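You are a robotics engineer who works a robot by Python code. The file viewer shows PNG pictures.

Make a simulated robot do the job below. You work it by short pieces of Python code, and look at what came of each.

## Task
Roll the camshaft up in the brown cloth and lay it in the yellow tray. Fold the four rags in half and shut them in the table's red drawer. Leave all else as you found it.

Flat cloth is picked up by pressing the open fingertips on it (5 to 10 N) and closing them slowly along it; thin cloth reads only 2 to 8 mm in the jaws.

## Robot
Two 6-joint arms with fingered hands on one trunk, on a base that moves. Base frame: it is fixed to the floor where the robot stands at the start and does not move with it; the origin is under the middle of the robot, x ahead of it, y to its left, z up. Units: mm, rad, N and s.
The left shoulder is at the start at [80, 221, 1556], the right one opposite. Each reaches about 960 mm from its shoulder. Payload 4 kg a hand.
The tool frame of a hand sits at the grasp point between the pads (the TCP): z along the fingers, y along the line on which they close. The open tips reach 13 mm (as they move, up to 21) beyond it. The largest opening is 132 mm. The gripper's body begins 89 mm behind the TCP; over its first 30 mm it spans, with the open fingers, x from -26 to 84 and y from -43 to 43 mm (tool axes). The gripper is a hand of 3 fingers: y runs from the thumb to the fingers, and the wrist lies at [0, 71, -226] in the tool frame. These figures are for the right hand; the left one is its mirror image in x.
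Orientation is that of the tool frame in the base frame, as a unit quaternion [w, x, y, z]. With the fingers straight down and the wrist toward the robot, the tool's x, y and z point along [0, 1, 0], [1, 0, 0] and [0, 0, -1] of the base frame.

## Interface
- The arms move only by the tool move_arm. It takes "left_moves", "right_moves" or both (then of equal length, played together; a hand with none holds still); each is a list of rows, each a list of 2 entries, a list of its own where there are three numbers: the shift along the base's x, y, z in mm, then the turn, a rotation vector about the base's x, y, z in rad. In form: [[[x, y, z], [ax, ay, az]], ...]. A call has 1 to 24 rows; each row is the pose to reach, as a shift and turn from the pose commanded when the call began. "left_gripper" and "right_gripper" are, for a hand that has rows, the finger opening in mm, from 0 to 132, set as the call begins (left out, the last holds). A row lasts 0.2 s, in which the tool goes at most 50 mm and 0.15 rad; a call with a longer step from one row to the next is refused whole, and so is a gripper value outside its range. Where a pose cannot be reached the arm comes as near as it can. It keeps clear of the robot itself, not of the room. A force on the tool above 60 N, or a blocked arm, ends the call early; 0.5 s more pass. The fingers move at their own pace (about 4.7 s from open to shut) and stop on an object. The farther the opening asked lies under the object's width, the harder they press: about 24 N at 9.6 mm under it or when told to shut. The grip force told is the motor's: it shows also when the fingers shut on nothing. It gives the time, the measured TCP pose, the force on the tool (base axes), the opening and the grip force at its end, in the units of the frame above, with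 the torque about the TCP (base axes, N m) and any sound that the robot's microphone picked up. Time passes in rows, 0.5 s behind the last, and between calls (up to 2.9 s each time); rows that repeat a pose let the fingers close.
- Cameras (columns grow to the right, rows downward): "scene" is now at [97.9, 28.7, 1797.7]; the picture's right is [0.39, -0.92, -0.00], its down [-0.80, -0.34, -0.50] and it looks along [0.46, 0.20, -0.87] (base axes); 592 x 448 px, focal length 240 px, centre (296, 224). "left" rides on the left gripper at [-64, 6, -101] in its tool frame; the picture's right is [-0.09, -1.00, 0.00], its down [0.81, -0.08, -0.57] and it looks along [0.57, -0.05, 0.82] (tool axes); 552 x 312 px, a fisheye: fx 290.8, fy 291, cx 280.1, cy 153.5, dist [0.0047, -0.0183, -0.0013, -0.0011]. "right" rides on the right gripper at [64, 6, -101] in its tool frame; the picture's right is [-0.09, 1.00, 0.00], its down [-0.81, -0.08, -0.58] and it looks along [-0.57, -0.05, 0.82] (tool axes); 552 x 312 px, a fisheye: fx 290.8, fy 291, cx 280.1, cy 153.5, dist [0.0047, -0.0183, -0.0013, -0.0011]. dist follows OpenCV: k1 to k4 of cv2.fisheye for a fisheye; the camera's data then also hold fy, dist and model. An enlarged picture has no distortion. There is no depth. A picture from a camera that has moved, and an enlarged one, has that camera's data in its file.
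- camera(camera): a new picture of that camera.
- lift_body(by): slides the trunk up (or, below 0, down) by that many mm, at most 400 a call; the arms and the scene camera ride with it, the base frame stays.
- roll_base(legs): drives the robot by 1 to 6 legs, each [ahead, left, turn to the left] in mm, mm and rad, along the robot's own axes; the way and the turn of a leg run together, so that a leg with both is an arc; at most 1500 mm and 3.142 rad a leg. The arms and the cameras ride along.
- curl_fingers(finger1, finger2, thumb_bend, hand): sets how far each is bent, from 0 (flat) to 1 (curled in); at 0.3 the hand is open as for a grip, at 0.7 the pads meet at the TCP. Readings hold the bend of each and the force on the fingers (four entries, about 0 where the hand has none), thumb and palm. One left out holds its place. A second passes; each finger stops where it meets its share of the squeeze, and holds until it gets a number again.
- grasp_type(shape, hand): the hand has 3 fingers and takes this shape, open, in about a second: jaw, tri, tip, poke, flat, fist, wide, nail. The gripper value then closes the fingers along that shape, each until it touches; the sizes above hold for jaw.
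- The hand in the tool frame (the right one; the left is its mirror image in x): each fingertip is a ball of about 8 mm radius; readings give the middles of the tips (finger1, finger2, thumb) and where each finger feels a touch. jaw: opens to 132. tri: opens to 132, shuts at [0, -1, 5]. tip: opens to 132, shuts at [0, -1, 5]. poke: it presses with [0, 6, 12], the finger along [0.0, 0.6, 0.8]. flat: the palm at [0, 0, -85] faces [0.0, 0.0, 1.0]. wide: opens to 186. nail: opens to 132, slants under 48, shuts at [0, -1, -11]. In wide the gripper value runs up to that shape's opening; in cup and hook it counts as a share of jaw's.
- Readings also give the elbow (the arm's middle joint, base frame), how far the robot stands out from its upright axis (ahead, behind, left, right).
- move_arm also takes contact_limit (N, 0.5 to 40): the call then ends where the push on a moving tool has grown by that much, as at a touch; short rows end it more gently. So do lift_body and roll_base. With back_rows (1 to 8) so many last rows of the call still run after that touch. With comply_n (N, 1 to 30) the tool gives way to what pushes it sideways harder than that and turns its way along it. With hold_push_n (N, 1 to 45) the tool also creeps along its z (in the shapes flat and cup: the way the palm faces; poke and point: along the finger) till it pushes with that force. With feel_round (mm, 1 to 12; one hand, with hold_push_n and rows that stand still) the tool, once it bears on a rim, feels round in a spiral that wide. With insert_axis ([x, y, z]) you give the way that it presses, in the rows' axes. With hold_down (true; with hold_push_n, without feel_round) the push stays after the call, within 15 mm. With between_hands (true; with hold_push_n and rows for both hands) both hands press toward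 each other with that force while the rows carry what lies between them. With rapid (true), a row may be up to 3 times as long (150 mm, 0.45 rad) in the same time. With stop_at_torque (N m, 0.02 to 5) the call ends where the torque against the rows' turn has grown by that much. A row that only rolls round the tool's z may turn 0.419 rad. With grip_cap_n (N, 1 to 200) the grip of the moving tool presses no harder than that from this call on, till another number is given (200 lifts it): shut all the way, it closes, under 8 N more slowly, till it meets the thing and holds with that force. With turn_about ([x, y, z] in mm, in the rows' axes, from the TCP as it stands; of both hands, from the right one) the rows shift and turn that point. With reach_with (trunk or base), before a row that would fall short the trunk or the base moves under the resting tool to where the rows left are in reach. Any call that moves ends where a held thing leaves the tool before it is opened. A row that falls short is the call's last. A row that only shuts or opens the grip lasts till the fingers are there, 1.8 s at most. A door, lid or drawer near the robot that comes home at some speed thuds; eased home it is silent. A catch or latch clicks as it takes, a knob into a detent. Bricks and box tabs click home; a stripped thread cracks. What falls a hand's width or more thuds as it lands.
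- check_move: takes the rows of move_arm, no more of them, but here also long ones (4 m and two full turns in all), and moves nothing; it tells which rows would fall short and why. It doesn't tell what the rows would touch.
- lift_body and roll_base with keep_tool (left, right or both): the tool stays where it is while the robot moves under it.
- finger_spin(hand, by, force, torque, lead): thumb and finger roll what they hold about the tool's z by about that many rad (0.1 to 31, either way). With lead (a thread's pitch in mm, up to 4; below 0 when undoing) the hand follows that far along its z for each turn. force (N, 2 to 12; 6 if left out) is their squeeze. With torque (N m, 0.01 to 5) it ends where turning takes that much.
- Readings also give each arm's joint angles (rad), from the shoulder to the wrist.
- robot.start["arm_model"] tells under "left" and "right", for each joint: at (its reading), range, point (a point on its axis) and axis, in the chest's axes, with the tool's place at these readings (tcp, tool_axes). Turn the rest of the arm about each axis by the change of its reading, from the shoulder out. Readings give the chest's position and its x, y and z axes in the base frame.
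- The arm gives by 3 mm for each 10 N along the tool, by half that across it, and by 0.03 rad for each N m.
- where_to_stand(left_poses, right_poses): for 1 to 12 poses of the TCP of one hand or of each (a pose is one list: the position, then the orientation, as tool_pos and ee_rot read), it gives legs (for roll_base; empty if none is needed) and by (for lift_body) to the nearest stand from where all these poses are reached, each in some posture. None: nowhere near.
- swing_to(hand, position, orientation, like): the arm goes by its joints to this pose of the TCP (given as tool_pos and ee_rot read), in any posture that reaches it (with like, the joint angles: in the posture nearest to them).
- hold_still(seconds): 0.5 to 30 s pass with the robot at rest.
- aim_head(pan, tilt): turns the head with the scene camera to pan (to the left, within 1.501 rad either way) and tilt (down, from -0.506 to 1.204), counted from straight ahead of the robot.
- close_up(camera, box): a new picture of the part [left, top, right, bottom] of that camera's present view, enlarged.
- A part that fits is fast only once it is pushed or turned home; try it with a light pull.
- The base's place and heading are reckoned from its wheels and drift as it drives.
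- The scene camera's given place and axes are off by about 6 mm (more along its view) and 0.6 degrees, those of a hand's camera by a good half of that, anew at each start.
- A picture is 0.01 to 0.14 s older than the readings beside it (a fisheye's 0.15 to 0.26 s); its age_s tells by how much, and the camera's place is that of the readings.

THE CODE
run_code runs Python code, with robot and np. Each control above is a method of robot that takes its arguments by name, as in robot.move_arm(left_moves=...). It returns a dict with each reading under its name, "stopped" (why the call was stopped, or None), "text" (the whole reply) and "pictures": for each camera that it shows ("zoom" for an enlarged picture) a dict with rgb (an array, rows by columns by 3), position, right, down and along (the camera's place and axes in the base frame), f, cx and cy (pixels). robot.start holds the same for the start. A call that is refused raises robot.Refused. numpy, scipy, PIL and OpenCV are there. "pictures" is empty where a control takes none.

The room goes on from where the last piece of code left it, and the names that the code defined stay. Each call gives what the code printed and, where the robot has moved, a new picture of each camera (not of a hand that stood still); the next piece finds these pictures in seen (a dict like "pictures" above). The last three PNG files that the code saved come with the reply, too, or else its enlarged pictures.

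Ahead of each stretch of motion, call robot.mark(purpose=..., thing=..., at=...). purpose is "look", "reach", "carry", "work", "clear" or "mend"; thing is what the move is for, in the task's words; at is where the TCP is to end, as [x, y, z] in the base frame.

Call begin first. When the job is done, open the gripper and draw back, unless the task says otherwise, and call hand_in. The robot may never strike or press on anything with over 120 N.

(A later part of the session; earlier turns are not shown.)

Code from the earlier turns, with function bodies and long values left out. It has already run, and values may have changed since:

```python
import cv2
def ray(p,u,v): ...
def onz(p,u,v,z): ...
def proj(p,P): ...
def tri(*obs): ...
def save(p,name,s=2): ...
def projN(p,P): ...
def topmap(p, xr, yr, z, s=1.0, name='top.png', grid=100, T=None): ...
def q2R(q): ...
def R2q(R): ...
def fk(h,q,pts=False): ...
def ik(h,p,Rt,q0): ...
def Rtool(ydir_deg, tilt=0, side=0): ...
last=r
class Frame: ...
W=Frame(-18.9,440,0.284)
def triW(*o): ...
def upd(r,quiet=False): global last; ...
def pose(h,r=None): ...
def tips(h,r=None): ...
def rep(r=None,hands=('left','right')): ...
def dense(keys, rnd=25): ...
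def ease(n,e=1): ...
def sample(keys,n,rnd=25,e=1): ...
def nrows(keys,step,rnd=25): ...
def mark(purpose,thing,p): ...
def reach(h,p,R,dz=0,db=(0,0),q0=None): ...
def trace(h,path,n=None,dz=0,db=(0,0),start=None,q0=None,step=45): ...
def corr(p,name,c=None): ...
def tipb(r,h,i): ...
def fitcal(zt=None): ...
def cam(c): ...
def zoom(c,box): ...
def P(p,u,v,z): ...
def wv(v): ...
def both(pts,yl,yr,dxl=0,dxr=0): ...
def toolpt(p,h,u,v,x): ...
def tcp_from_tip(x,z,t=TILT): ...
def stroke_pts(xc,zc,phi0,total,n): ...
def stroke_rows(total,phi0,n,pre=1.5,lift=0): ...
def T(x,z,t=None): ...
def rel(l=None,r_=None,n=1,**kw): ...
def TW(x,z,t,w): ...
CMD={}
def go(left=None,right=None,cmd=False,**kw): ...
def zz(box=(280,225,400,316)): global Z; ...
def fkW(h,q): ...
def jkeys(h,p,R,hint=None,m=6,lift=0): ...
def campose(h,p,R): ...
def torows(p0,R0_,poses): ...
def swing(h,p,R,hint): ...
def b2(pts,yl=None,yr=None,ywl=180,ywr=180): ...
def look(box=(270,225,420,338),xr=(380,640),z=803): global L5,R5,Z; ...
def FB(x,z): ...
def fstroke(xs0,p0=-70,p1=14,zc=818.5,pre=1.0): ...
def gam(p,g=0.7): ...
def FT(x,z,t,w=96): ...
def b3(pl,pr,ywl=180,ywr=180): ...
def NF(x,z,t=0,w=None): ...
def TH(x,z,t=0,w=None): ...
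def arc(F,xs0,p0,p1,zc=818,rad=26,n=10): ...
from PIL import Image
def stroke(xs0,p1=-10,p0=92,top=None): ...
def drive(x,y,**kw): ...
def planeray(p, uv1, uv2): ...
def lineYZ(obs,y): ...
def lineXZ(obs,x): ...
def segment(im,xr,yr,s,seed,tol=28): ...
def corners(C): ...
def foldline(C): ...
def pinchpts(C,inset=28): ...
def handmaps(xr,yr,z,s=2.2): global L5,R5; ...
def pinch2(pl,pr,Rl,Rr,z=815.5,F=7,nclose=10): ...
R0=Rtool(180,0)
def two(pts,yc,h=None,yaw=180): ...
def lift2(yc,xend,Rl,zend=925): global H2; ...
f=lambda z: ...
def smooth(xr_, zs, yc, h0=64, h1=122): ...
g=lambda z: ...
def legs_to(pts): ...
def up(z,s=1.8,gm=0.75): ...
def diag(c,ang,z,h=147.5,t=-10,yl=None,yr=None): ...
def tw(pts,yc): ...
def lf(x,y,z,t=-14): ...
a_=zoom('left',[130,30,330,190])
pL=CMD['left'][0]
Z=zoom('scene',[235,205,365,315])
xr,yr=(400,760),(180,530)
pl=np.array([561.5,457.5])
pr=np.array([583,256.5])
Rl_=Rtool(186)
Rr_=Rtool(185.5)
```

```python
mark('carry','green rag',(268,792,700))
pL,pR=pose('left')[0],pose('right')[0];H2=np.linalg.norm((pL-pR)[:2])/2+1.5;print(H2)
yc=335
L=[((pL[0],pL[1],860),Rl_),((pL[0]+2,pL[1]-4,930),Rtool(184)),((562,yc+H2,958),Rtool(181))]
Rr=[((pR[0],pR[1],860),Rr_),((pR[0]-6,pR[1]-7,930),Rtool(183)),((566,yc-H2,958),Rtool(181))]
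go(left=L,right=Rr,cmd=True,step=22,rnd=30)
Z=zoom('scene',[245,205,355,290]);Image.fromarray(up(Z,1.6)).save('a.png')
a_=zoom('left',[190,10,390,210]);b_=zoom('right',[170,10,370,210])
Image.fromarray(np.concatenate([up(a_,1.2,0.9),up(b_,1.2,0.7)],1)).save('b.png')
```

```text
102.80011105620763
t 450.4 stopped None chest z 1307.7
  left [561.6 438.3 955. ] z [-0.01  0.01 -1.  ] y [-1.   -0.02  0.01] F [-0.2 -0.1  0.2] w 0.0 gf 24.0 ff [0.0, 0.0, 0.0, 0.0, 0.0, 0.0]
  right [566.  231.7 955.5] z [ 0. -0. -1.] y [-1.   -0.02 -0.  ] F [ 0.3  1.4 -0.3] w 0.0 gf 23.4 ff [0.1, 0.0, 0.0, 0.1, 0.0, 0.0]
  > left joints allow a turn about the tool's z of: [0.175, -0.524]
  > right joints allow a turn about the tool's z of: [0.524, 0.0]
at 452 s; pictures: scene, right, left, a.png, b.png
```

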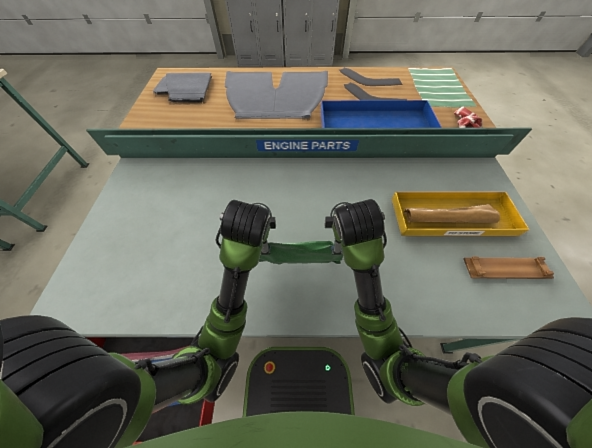

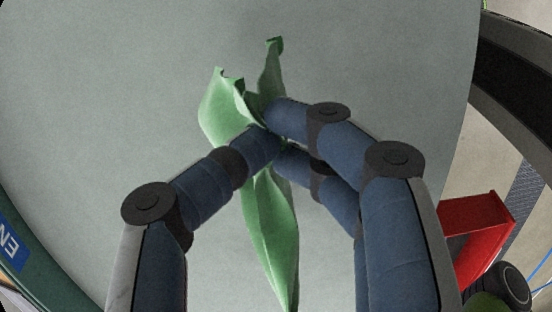

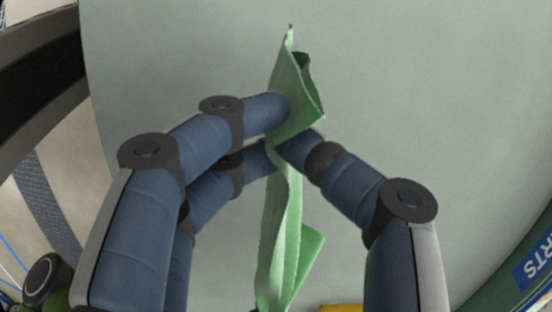

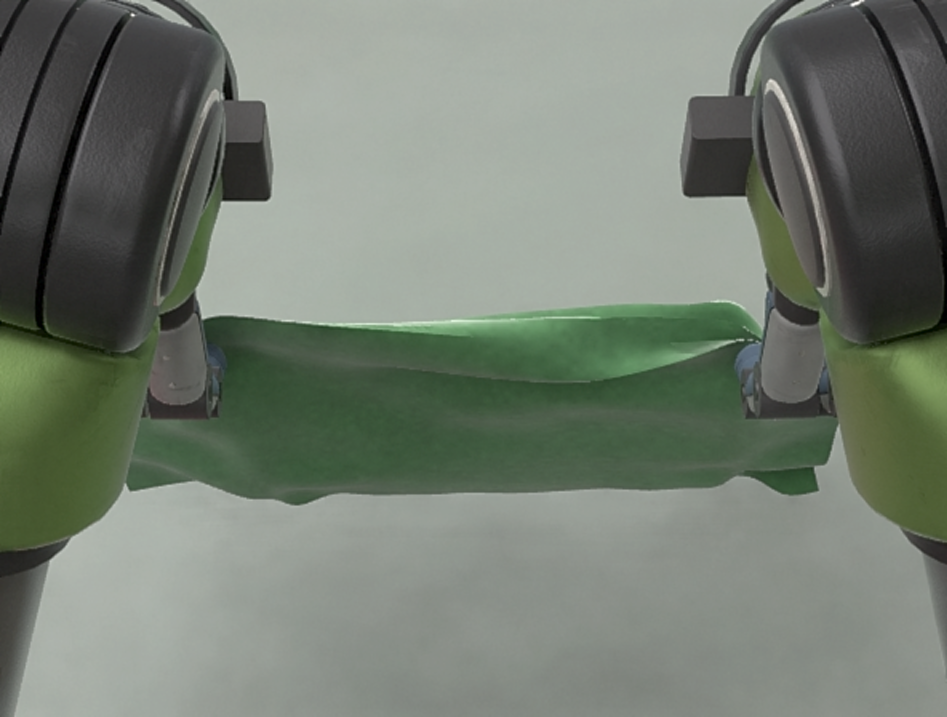

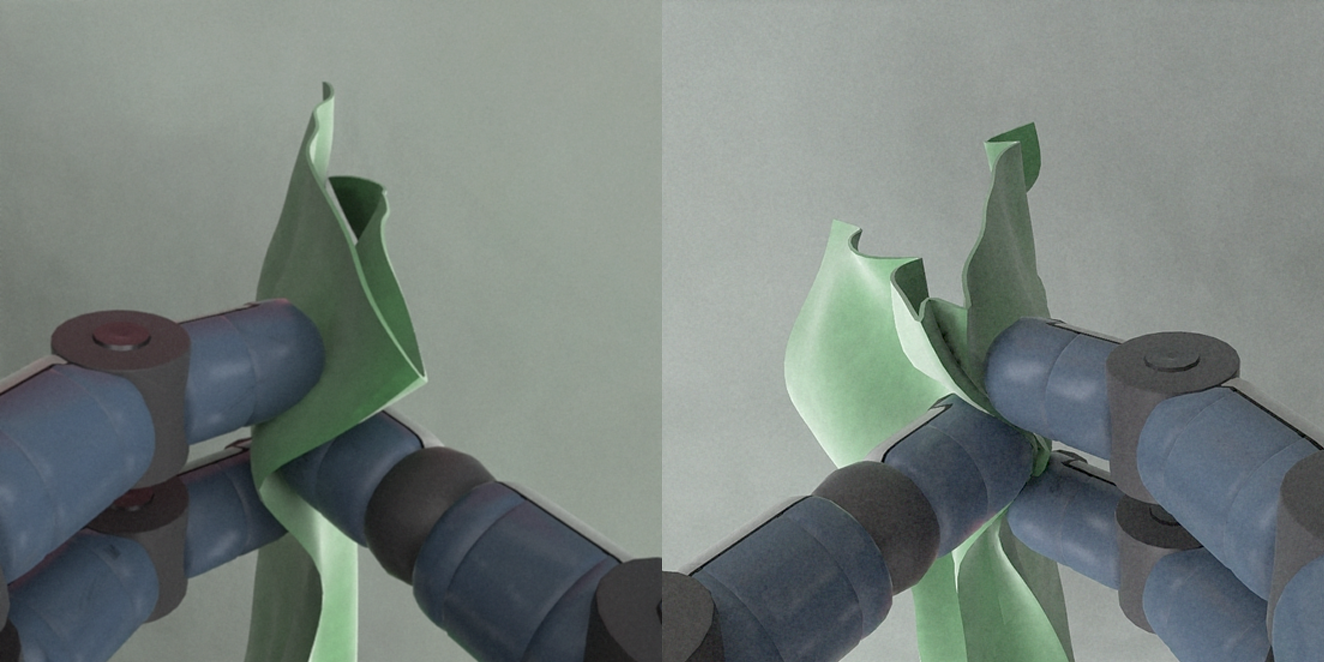

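```python
upd(robot.roll_base(legs=legs_to([(-30,345),(-205,790)])))
for k in ('left','right'): CMD[k]=pose(k)
print(W.w(last['chest position']),last['robot x, y, heading'])
Z=zoom('scene',[206,195,386,335]);Image.fromarray(up(Z,1.5)).save('a.png')
topmap(Z,(40,400),(560,1020),767,2,'b.png',T=W.b,grid=20);
```

```text
t 455.9 stopped None chest z 1307.7
  left [212.1 893.9 955.4] z [-0.    0.01 -1.  ] y [-1.   -0.01  0.  ] F [-0.3  0.3  0.2] w 0.0 gf 24.1 ff [0.0, 0.0, 0.0, 0.2, 0.1, 0.0]
  right [215.4 687.7 955. ] z [-0. -0. -1.] y [-1.   -0.02  0.  ] F [ 0.2  0.8 -0.4] w 0.0 gf 23.8 ff [0.1, 0.0, 0.0, 0.1, 0.0, 0.0]
[-200.813  789.909 1307.7  ] [-434.8, 1143.6, 0.292]
at 457 s; pictures: scene, right, left, a.png, b.png
```

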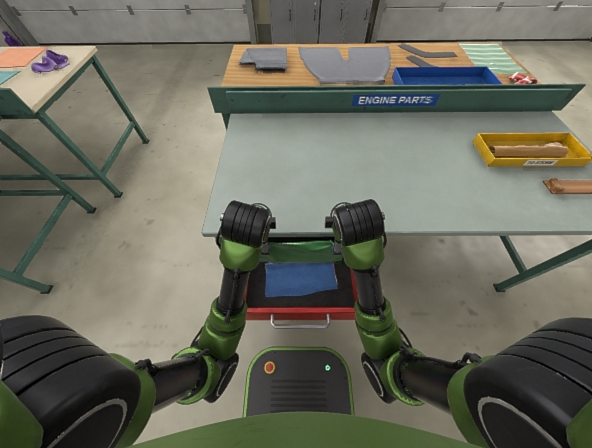

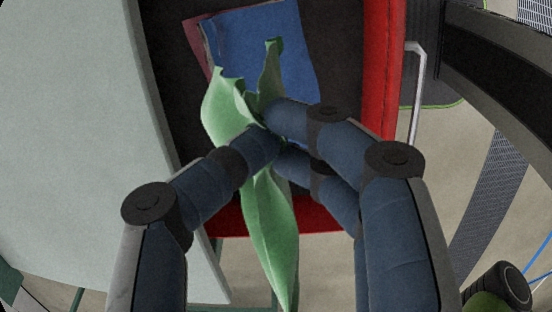

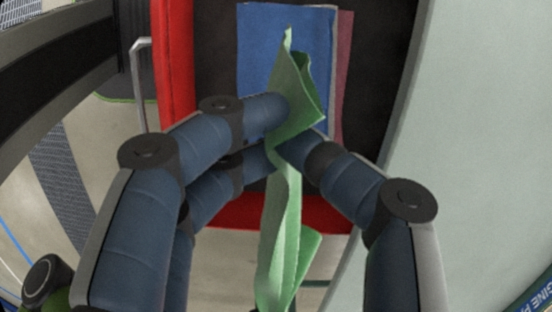

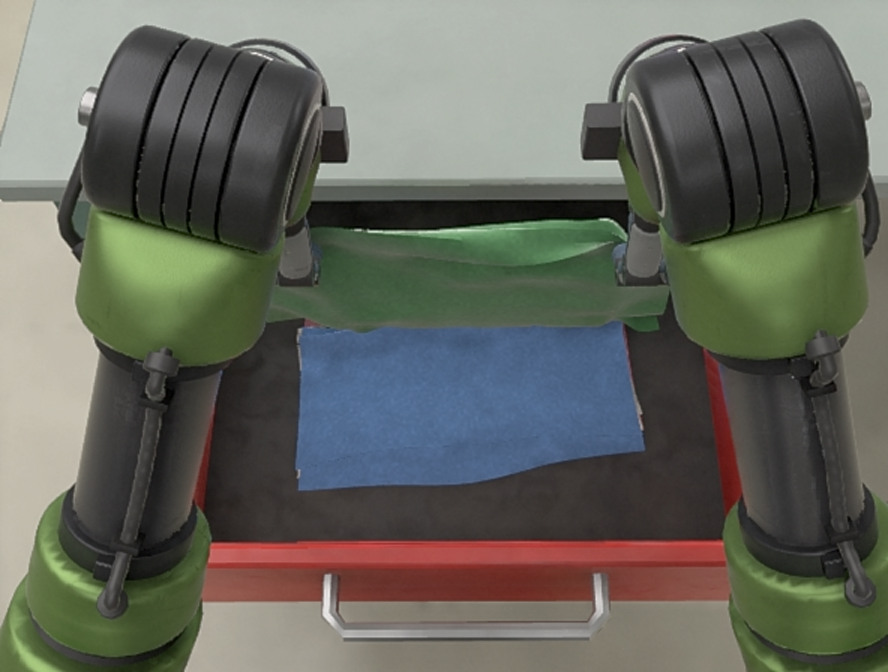

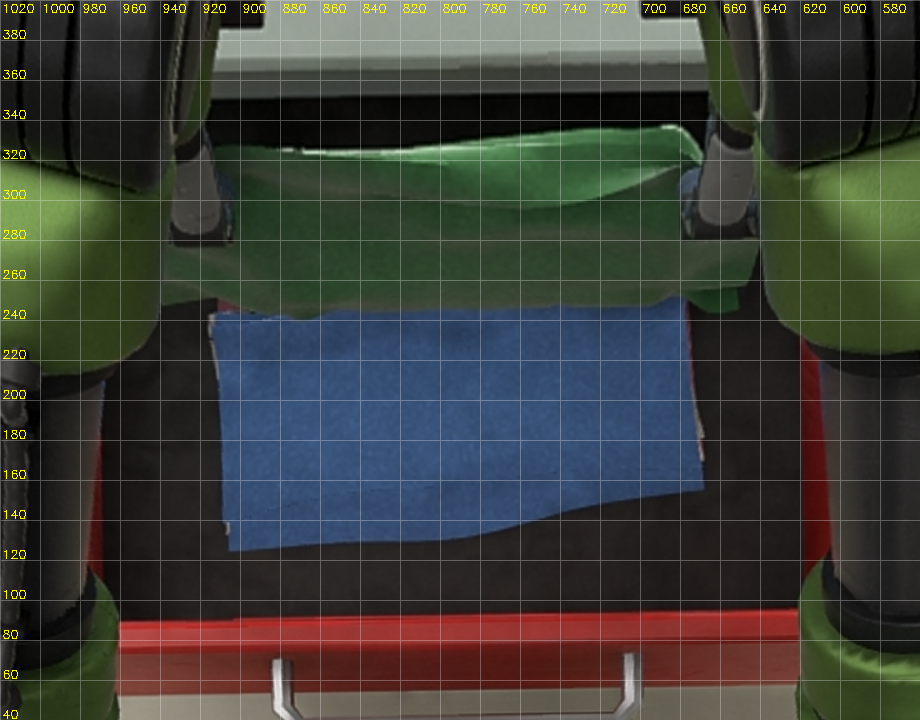

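```python
YD=792
def two2(pts,yc,h,dx):
    return dict(left=[((x-dx,yc+h,z),Rtool(183,t)) for x,z,t in pts],right=[((x+dx,yc-h,z),Rtool(183,t)) for x,z,t in pts])
r=go(**two2([(168,895,0),(126,828,0)],YD,H2+0.5,5),cmd=True,step=32,rnd=25,e=0.5,quiet=True)
r=go(**two2([(120,780,0),(166,758,0),(234,712,0),(260,699,0)],YD,H2+0.5,7),cmd=True,step=16,rnd=12)
Z=zoom('scene',[250,250,350,310]);Image.fromarray((255*np.clip(Z['rgb']/255.*1.8,0,1)).astype('uint8')).save('a.png')
iL,iR=handmaps((80,380),(620,960),670,2)
```

```text
t 462.5 stopped None chest z 1307.8
  left [252.1 896.7 698.9] z [-0. -0. -1.] y [-1.   -0.05  0.  ] F [-0.5  0.4  0.8] w 0.0 gf 24.3 ff [0.1, 0.0, 0.1, 0.0, 0.0, 0.0]
  right [266.6 690.4 699.2] z [ 0.   -0.01 -1.  ] y [-1.   -0.06 -0.  ] F [0.  1.1 0.5] w 0.0 gf 24.0 ff [0.1, 0.0, 0.1, 0.0, 0.0, 0.1]
  > left joints allow a turn about the tool's z of: [0.175, -1.571]
  > right joints allow a turn about the tool's z of: [1.745, 0.0]
at 463 s; pictures: scene, right, left, a.png, b.png
```

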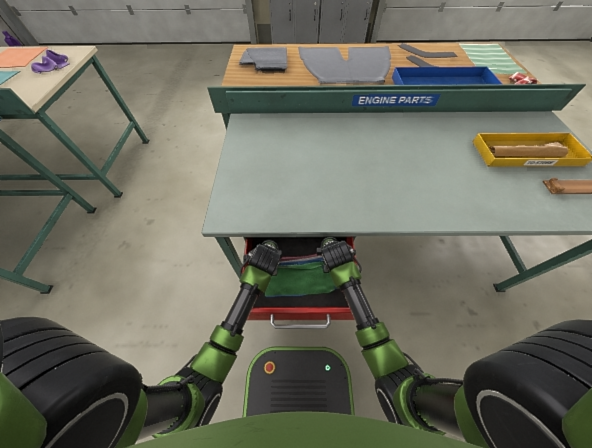

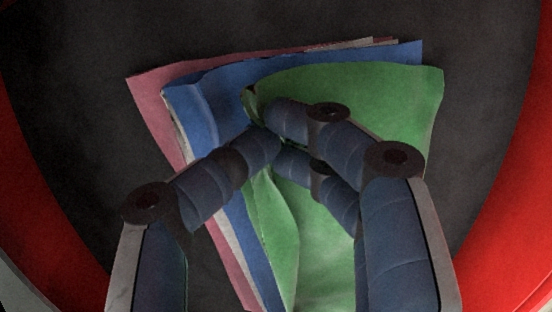

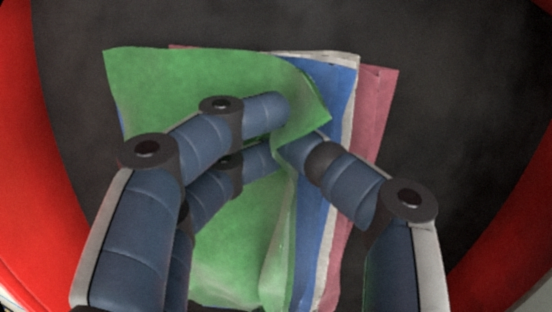

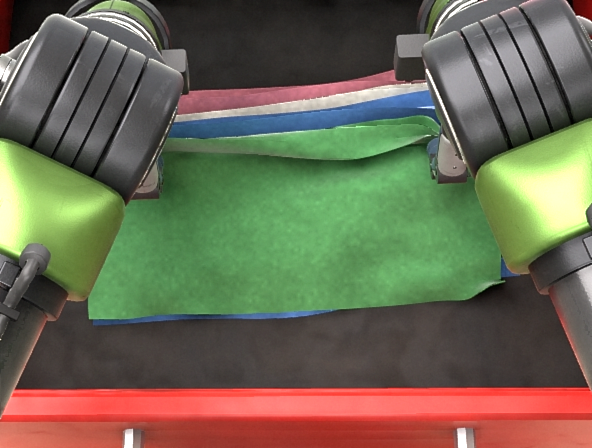

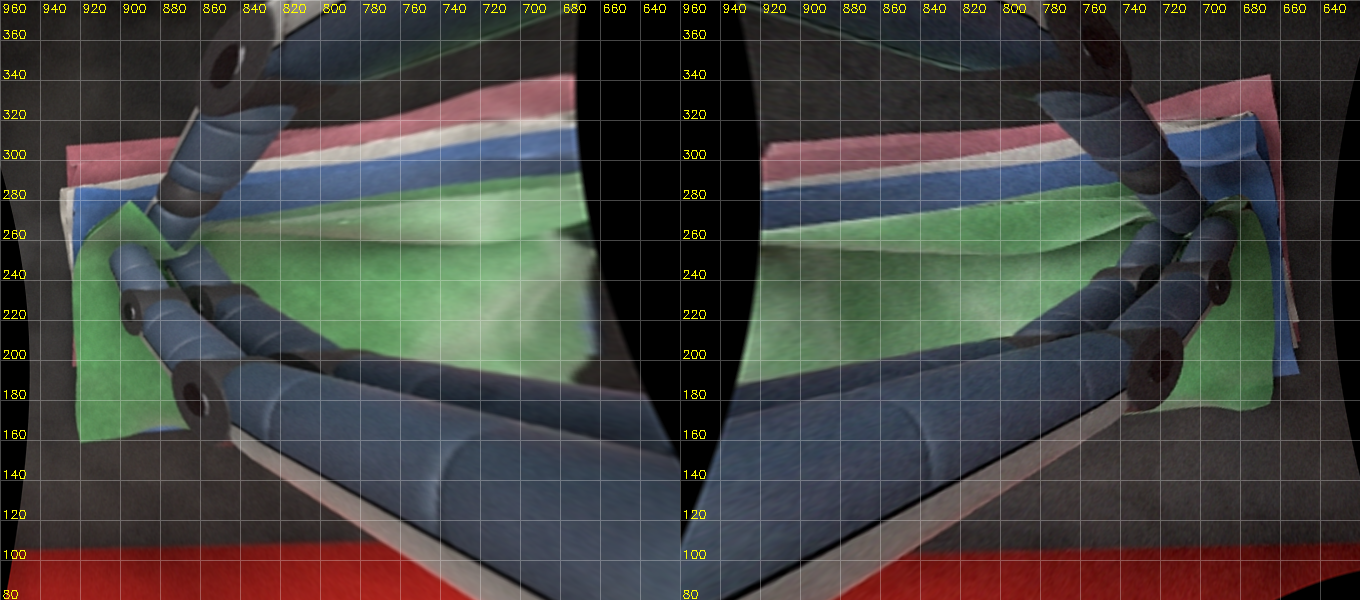

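```python
mark('clear','green rag',(268,792,790))
r=go(**two2([(279,704,0)],YD,H2,7),cmd=True,n=6,lg=30,rg=30,e=0,quiet=True)
r=go(**two2([(284,716,0),(276,738,0),(262,760,0),(258,785,0)],YD,H2+4,5),cmd=True,step=22,rnd=10,lg=44,rg=44)
iL,iR=handmaps((80,380),(620,960),672,2)
Z=zoom('scene',[250,248,350,310]);Image.fromarray((255*np.clip(up(Z,1.5,1)/255.*1.8,0,1)).astype('uint8')).save('c.png')
a_=zoom('right',[165,0,425,120]);b_=zoom('left',[135,0,395,120])
Image.fromarray(np.concatenate([g(a_),g(b_)],1)).save('a.png')
```

```text
t 466.0 stopped None chest z 1307.7
  left [252.2 899.8 785. ] z [-0. -0. -1.] y [-1.   -0.05  0.  ] F [-0.5  0.4  0. ] w 43.3 gf 0.0 ff [0.0, 0.1, 0.0, 0.0, 0.0, 0.0]
  right [262.4 686.2 785.2] z [ 0. -0. -1.] y [-1.   -0.06 -0.  ] F [-0.   0.2  0. ] w 44.2 gf 0.1 ff [0.0, 0.0, 0.0, 0.1, 0.0, 0.1]
  > left joints allow a turn about the tool's z of: [0.175, -1.222]
  > right joints allow a turn about the tool's z of: [1.396, 0.0]
at 466 s; pictures: scene, right, left, b.png, c.png, a.png
```

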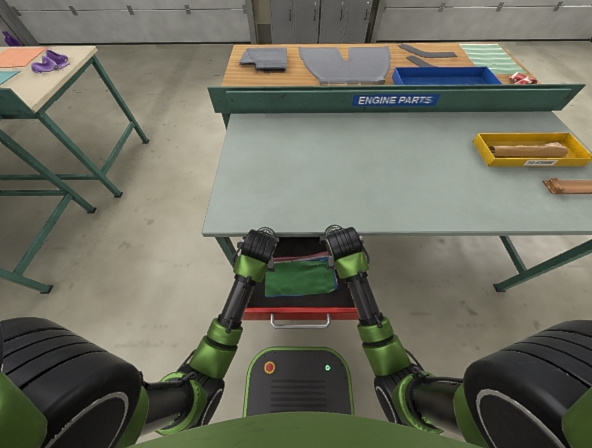

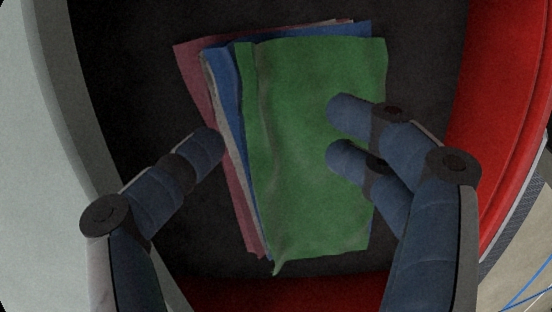

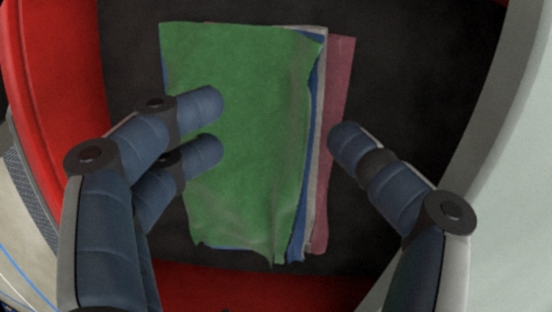

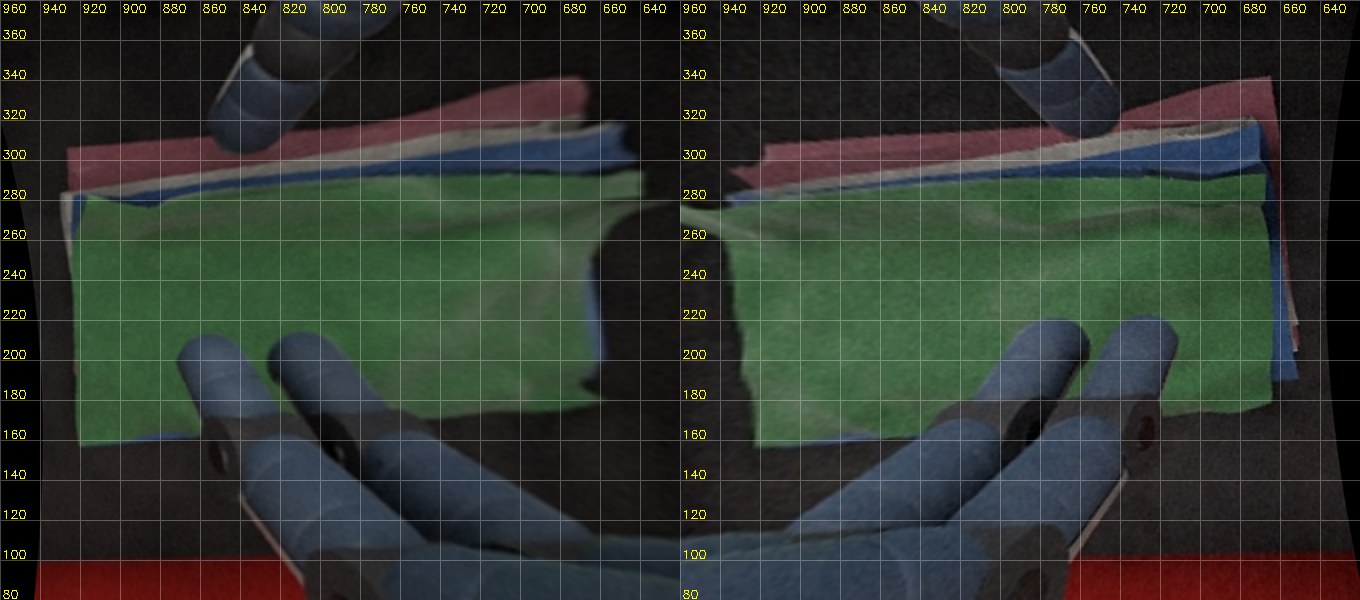

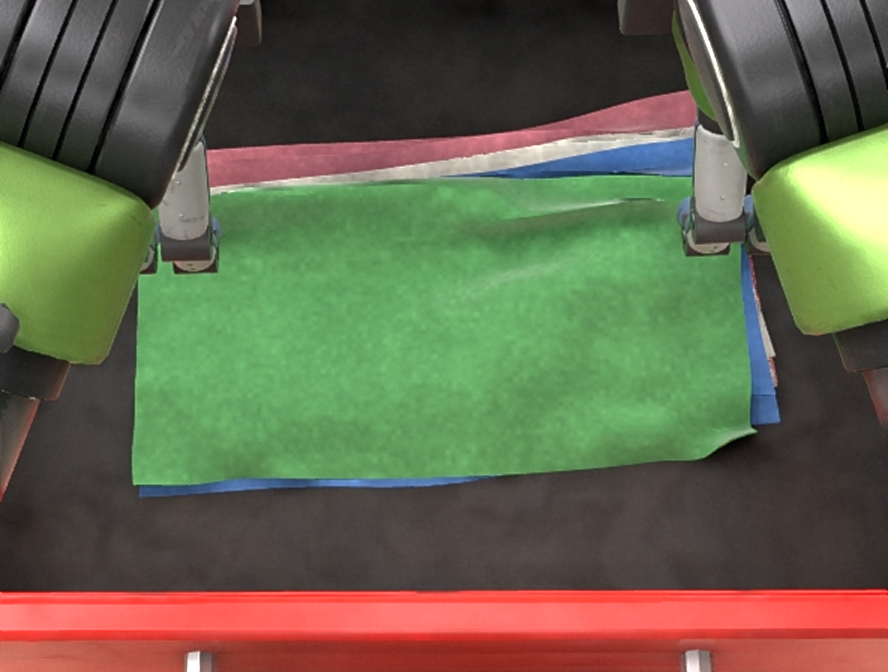

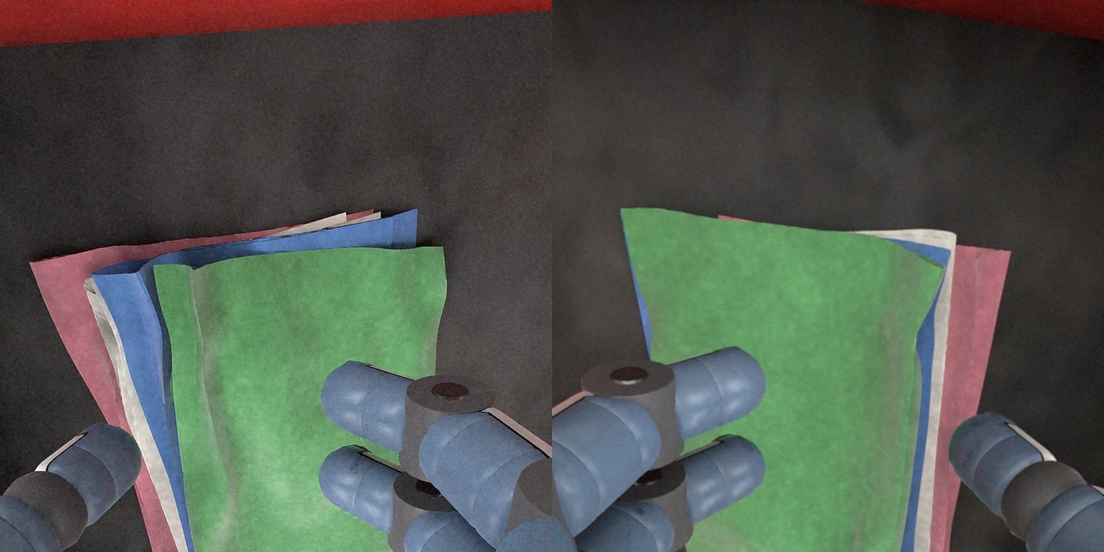

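```python
a_=zoom('right',[300,5,400,75]);b_=zoom('left',[145,0,245,70])
g2=lambda z:(255*np.clip(z['rgb']/255.*1.7,0,1)**0.9).astype('uint8')
Image.fromarray(np.concatenate([g2(a_),g2(b_)],1)).save('a.png')
a_=zoom('right',[265,200,385,290]);b_=zoom('left',[180,195,300,285])
Image.fromarray(np.concatenate([g2(a_),g2(b_)],1)).save('b.png')
Z=zoom('scene',[300,262,345,298]);Image.fromarray((255*np.clip(up(Z,1.5,1)/255.*2,0,1)).astype('uint8')).save('c.png')
```

```text
at 466 s; pictures: a.png, b.png, c.png
```

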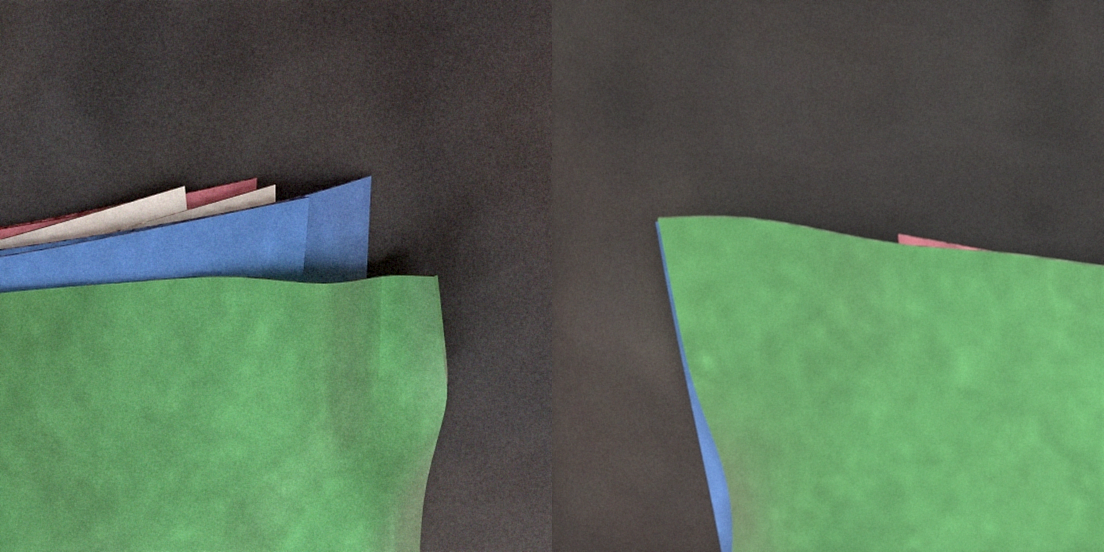

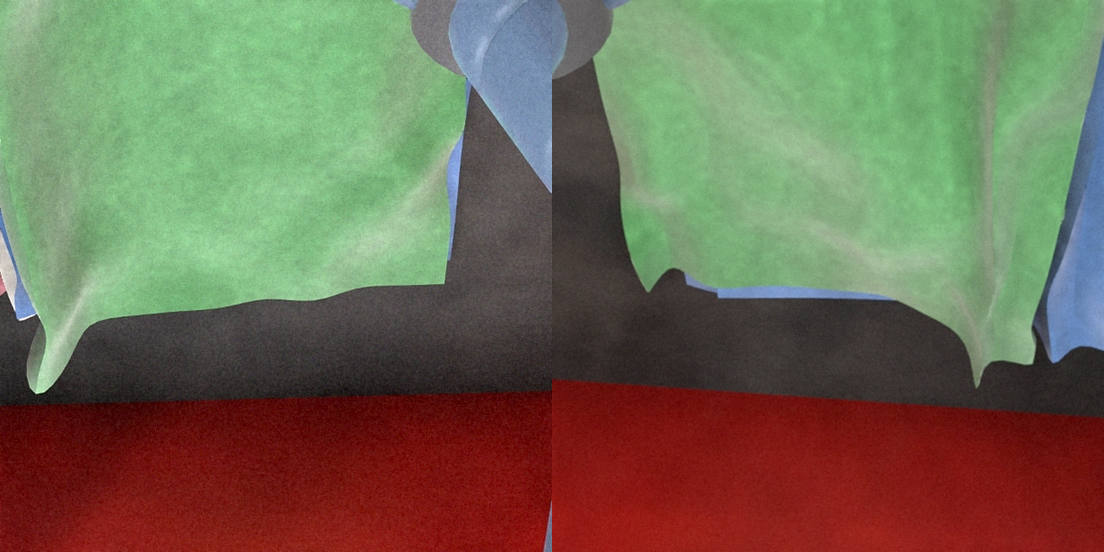

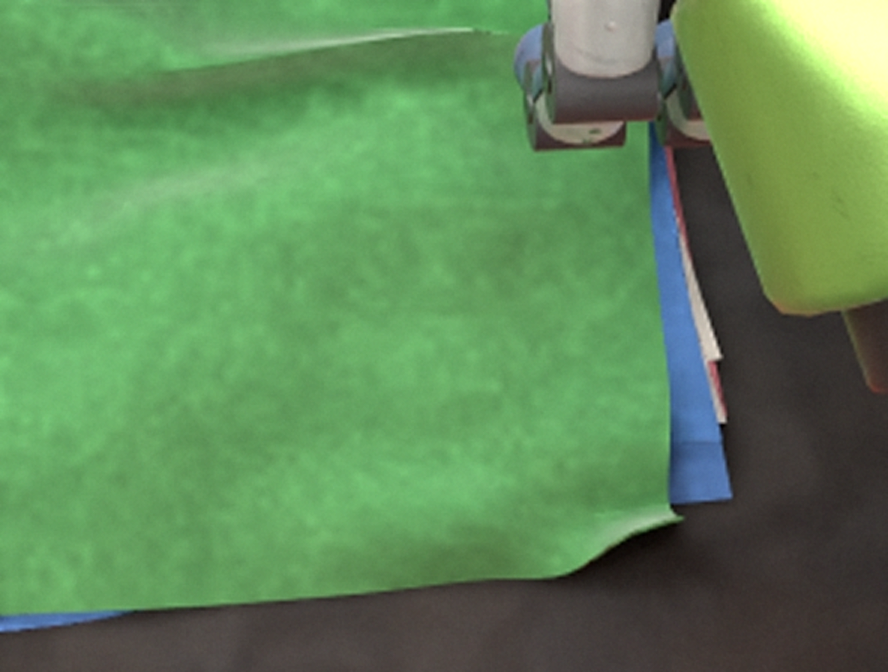

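```python
def avgz(c,box,n=3):
    zs=[zoom(c,box) for _ in range(n)];z=dict(zs[0]);z['rgb']=np.mean([q['rgb'].astype(float) for q in zs],0).astype('uint8');return z
PL1=avgz('left',[170,160,320,290]);PR1=avgz('right',[220,20,400,180]);PS=avgz('scene',[258,255,342,302])
PL2=avgz('left',[150,10,330,180]);PR2=avgz('right',[235,160,385,290])
def hp(p,xr,yr,z,s):
    im=topmap(p,xr,yr,z,s,None,grid=0,T=W.b).astype(np.float32);gi=np.log(im[...,1]+2)
    m=((im[...,1]>im[...,2]*1.2)&(im[...,1]>im[...,0]*1.2)).astype(np.float32)
    a=cv2.GaussianBlur(gi,(0,0),0.7*s)-cv2.GaussianBlur(gi,(0,0),2.5*s);m=cv2.erode(m,np.ones((5,5)))
    return np.clip(a,-.03,.03)*m,m
def sweep(pairs,xr,yr,zs,s=1.5,sig=6):
    V=[]
    for z in zs:
        tot=0;wt=1e-6;H={}
        for a,b in pairs:
            for p in (a,b):
                if id(p) not in H: H[id(p)]=hp(p,xr,yr,z,s)
            (A,ma),(B,mb)=H[id(a)],H[id(b)];m=ma*mb;G=lambda x:cv2.GaussianBlur(x,(0,0),sig*s)
            w=G(m);tot=tot+w*G(A*B)/np.sqrt(G(A*A*m)*G(B*B*m)+1e-14);wt=wt+w
        V.append(tot/np.maximum(wt,0.3))
    V=np.array(V);return np.array(zs)[V.argmax(0)],V.max(0)
xr,yr=(150,300),(650,940)
Hm,Q=sweep([(PL1,PR1),(PL1,PS),(PR1,PS),(PL2,PS),(PR2,PS),(PL2,PR2)],xr,yr,np.arange(658,700,0.7))
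col=cv2.applyColorMap(np.clip((Hm-660)/30*255,0,255).astype('uint8'),cv2.COLORMAP_TURBO)[...,::-1].copy();col[Q<0.25]=0
Image.fromarray(cv2.resize(col,None,fx=2.4,fy=2.4)).save('a.png')
print('     ',*['%5d'%y for y in range(920,659,-15)])
for x in range(285,160,-10):
    print(x,' ',*['%5s'%(('%.0f'%Hm[int((xr[1]-x)*1.5),int((yr[1]-y)*1.5)]) if Q[int((xr[1]-x)*1.5),int((yr[1]-y)*1.5)]>.25 else '.') for y in range(920,659,-15)])
```

```text
920   905   890   875   860   845   830   815   800   785   770   755   740   725   710   695   680   665
285       .   658     .     .   697   697   691   686   691   694   693   687   691   691   692   697   690   688
275     675   685     .     .   699   699   691   690     .   694   694   692   694   696   697   697   686   688
265     672   685     .   676   676   700     .     .     .     .   694   693   686   681   685   694   685   672
255     679   677   677   675   673     .   672     .   672   672   669     .   685   686   686   687   662   678
245     679     .     .   673   673   671   671   671   672   673     .     .   687   686   687   686     .   675
235     678   674   673   673   671   671   671   671     .   676   683     .   686   686   686   683     .   675
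225     678   674   674   673   671   671   671   671     .   676     .     .   685     .     .     .   671   674
215     677   675   673   673   672   671   671   671     .     .   680   680   682     .   673   673   673   673
205     676   676   673   673   673   672   672   672   673     .   680   679   683   671   673   673   672   673
195     676   676   674   674   674   674   673   673   673   676     .     .   670   671   670     .   671   673
185     674   662     .   676   675   695   674   672     .     .     .     .   670   671   671   670   666   669
175     673     .     .   676   673   697   699   671     .     .     .     .   659   662   686   669   664   671
165     673   669   667   691   672   670     .     .     .     .     .     .   662   661   662   664   665     .
at 466 s; pictures: a.png
```

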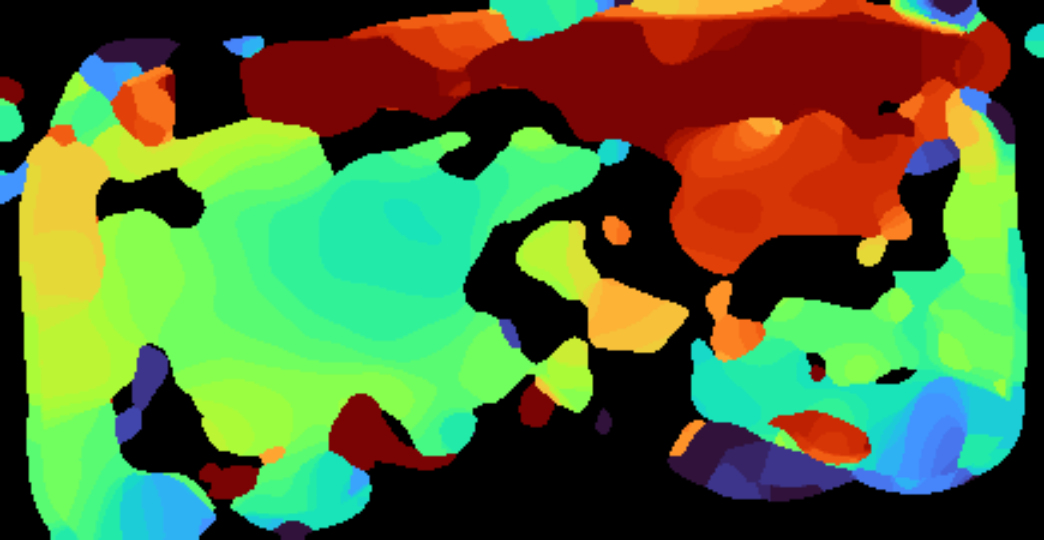

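```python
xr,yr=(230,350),(630,960)
ims=[]
for p in (PS,avgz('left',[230,10,400,290]),avgz('right',[160,20,330,300])):
    topmap(p,xr,yr,690,3.6,'t.png',T=W.b,grid=20);ims.append((255*np.clip(np.array(Image.open('t.png'))/255.*1.6,0,1)).astype('uint8'))
Image.fromarray(np.concatenate(ims,0)).save('a.png')
print(W.w(PS['position']),W.w(PL1['position']),W.w(PR1['position']))
```

```text
[ -96.311  795.489 1553.516] [245.026 963.088 885.168] [256.716 619.402 887.09 ]
at 466 s; pictures: t.png, a.png
```

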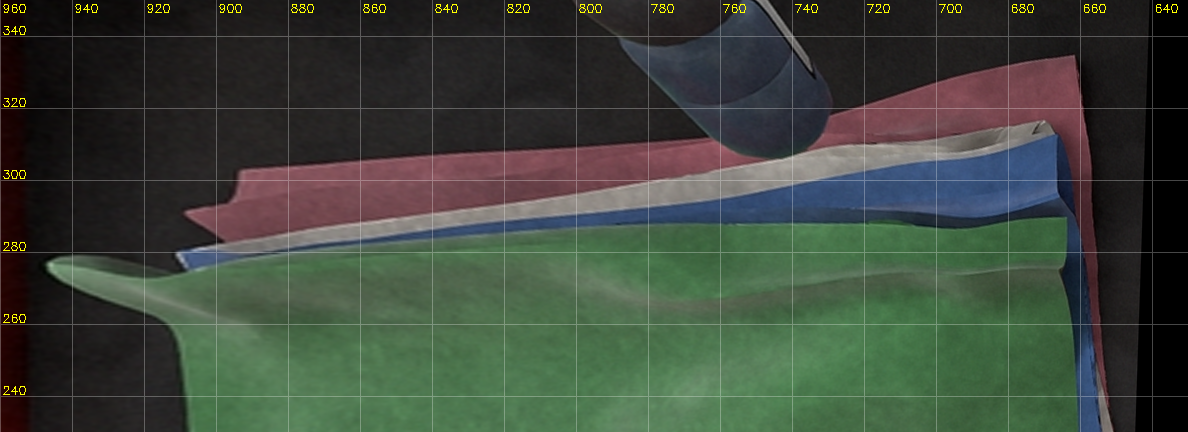

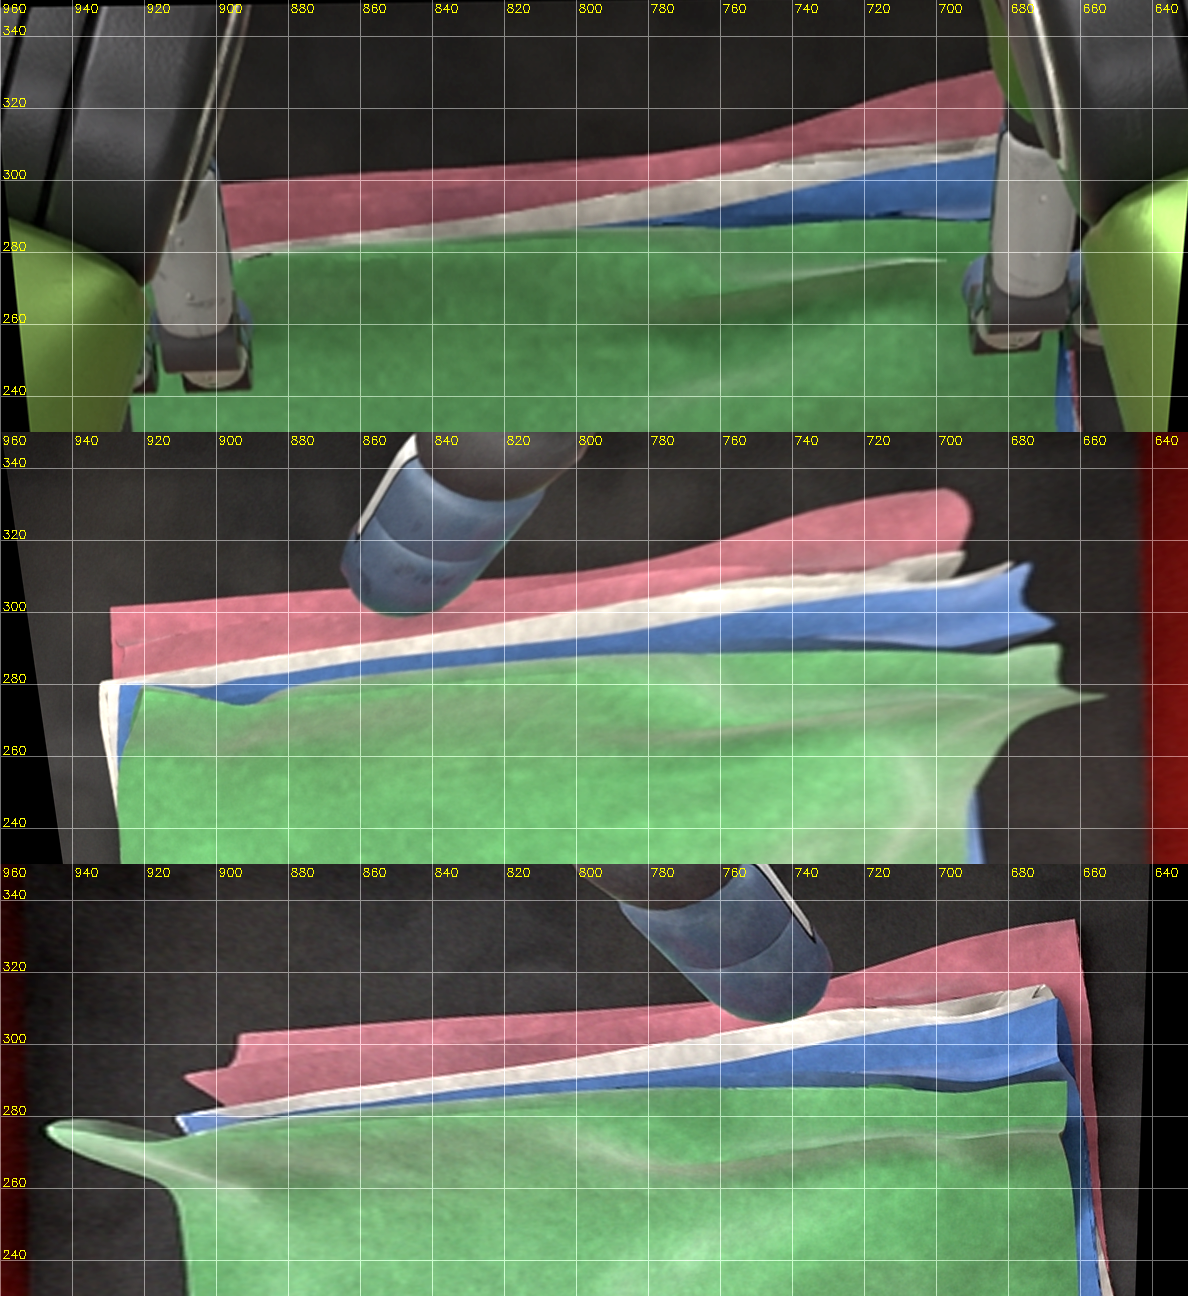

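```python
def thumbpose(x,y,z,t,w,yaw=183):
    R=Rtool(yaw,t);return (np.array([x,y,z])-R@np.array([0,-(w/2+8.7),3.8]),R)
mark('mend','green rag',(272,795,695))
L=[thumbpose(293,900,725,-3,26),thumbpose(293,900,692.5,-3,26)]
Rr=[thumbpose(291,690,725,-6,26),thumbpose(290.5,690,692.5,-6,26)]
r=go(left=L,right=Rr,cmd=True,step=14,rnd=8,lg=26,rg=26)
print(tips('left'),tips('right'))
a_=zoom('right',[190,60,370,200]);b_=zoom('left',[190,60,370,200])
Image.fromarray(np.concatenate([g2(a_),g2(b_)],1)).save('a.png')
```

```text
t 468.0 stopped None chest z 1307.8
  left [270.5 899.9 695.4] z [ 0.05 -0.   -1.  ] y [-1.   -0.05 -0.05] F [-0.4  0.7  0.6] w 27.9 gf 0.2 ff [0.0, 0.0, 0.1, 0.0, 0.0, 0.0]
  right [267.8 690.2 694.2] z [ 0.1   0.   -0.99] y [-0.99 -0.06 -0.1 ] F [0.2 1.1 0.3] w 26.6 gf 0.1 ff [0.1, 0.1, 0.0, 0.0, 0.1, 0.0]
  > left joints allow a turn about the tool's z of: [0.175, -1.745]
  > right joints allow a turn about the tool's z of: [1.92, -0.175]
[[249.1   910.918 689.193]
 [250.648 886.867 689.682]
 [292.808 901.238 692.54 ]] [[247.979 677.43  686.844]
 [247.29  701.03  687.164]
 [289.685 691.559 693.378]]
at 468 s; pictures: scene, right, left, a.png
```

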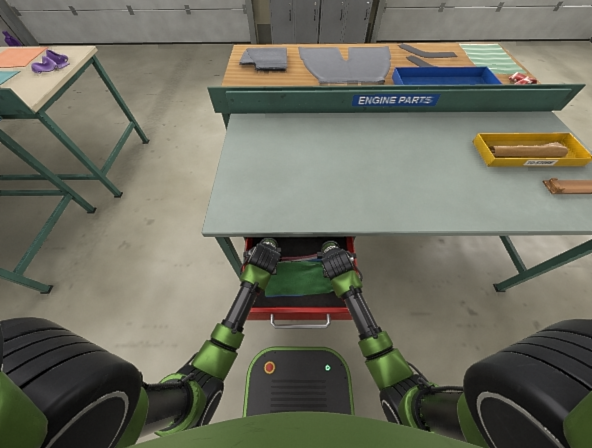

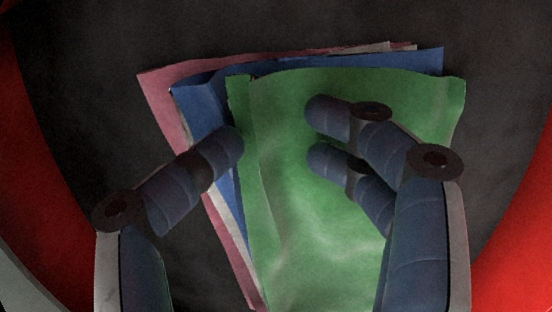

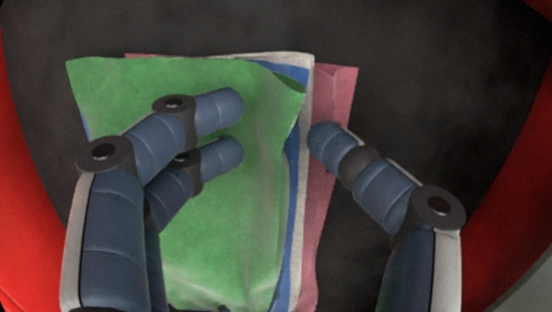

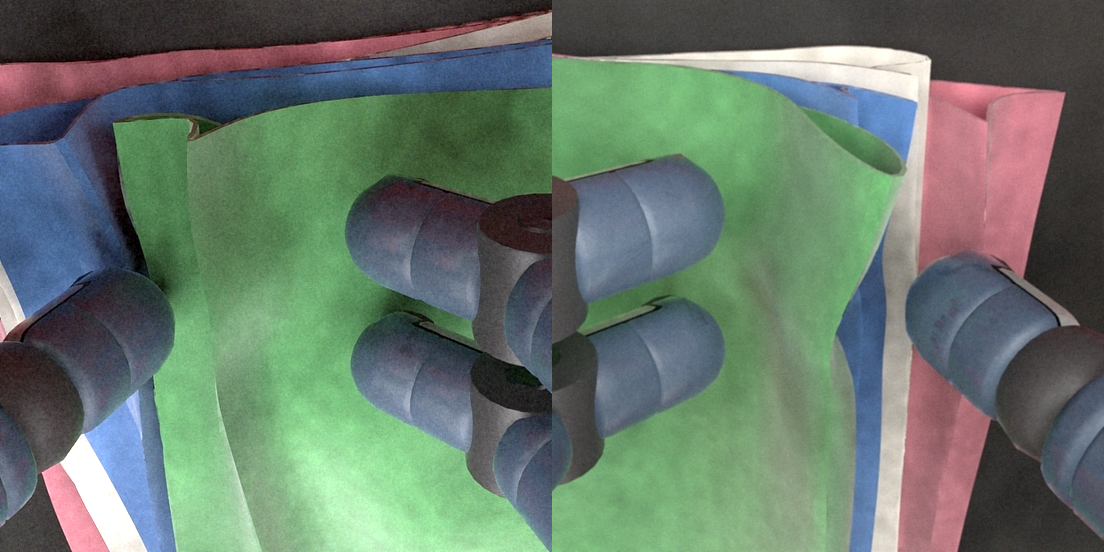

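```python
pL,RL=CMD['left'];pR,RR=CMD['right']
r=go(left=[(pL+[1,0,-1],RL)],right=[(pR+[9,0.5,-1.5],RR)],cmd=True,n=5,e=0,hold=2,lg=0,rg=0)
a_=zoom('right',[190,60,370,200]);b_=zoom('left',[190,60,370,200])
Image.fromarray(np.concatenate([g2(a_),g2(b_)],1)).save('a.png')
pL,RL=CMD['left'];pR,RR=CMD['right']
r=go(left=[(pL+[-4,0,22],RL)],right=[(pR+[-6,0,22],RR)],cmd=True,n=3)
a_=zoom('right',[170,50,370,220]);b_=zoom('left',[190,50,390,220])
Image.fromarray(np.concatenate([g2(a_),g2(b_)],1)).save('b.png')
```

```text
t 470.1 stopped None chest z 1307.7
  left [271.  899.7 694.1] z [ 0.05 -0.   -1.  ] y [-1.   -0.05 -0.05] F [-0.8  0.   0.7] w 0.0 gf 23.8 ff [0.1, 0.0, 0.0, 0.0, 0.1, 0.1]
  right [277.2 690.4 692.8] z [ 0.1   0.   -0.99] y [-0.99 -0.06 -0.1 ] F [-0.7  0.8  0.3] w 0.0 gf 24.1 ff [0.0, 0.0, 0.0, 0.0, 0.0, 0.0]
  > left joints allow a turn about the tool's z of: [0.175, -1.745]
  > right joints allow a turn about the tool's z of: [1.92, -0.175]
t 472.5 stopped None chest z 1307.7
  left [267.6 899.6 716.3] z [ 0.05 -0.   -1.  ] y [-1.   -0.05 -0.05] F [ 0.1 -0.9 -0.1] w 0.0 gf 23.9 ff [0.0, 0.0, 0.1, 0.1, 0.0, 0.0]
  right [270.5 690.4 715.3] z [ 0.1   0.   -0.99] y [-0.99 -0.06 -0.1 ] F [-0.   2.  -0.3] w 0.0 gf 23.8 ff [0.0, 0.0, 0.0, 0.0, 0.0, 0.0]
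  > left joints allow a turn about the tool's z of: [0.175, -1.571]
  > right joints allow a turn about the tool's z of: [1.745, -0.175]
at 472 s; pictures: scene, right, left, a.png, b.png
```

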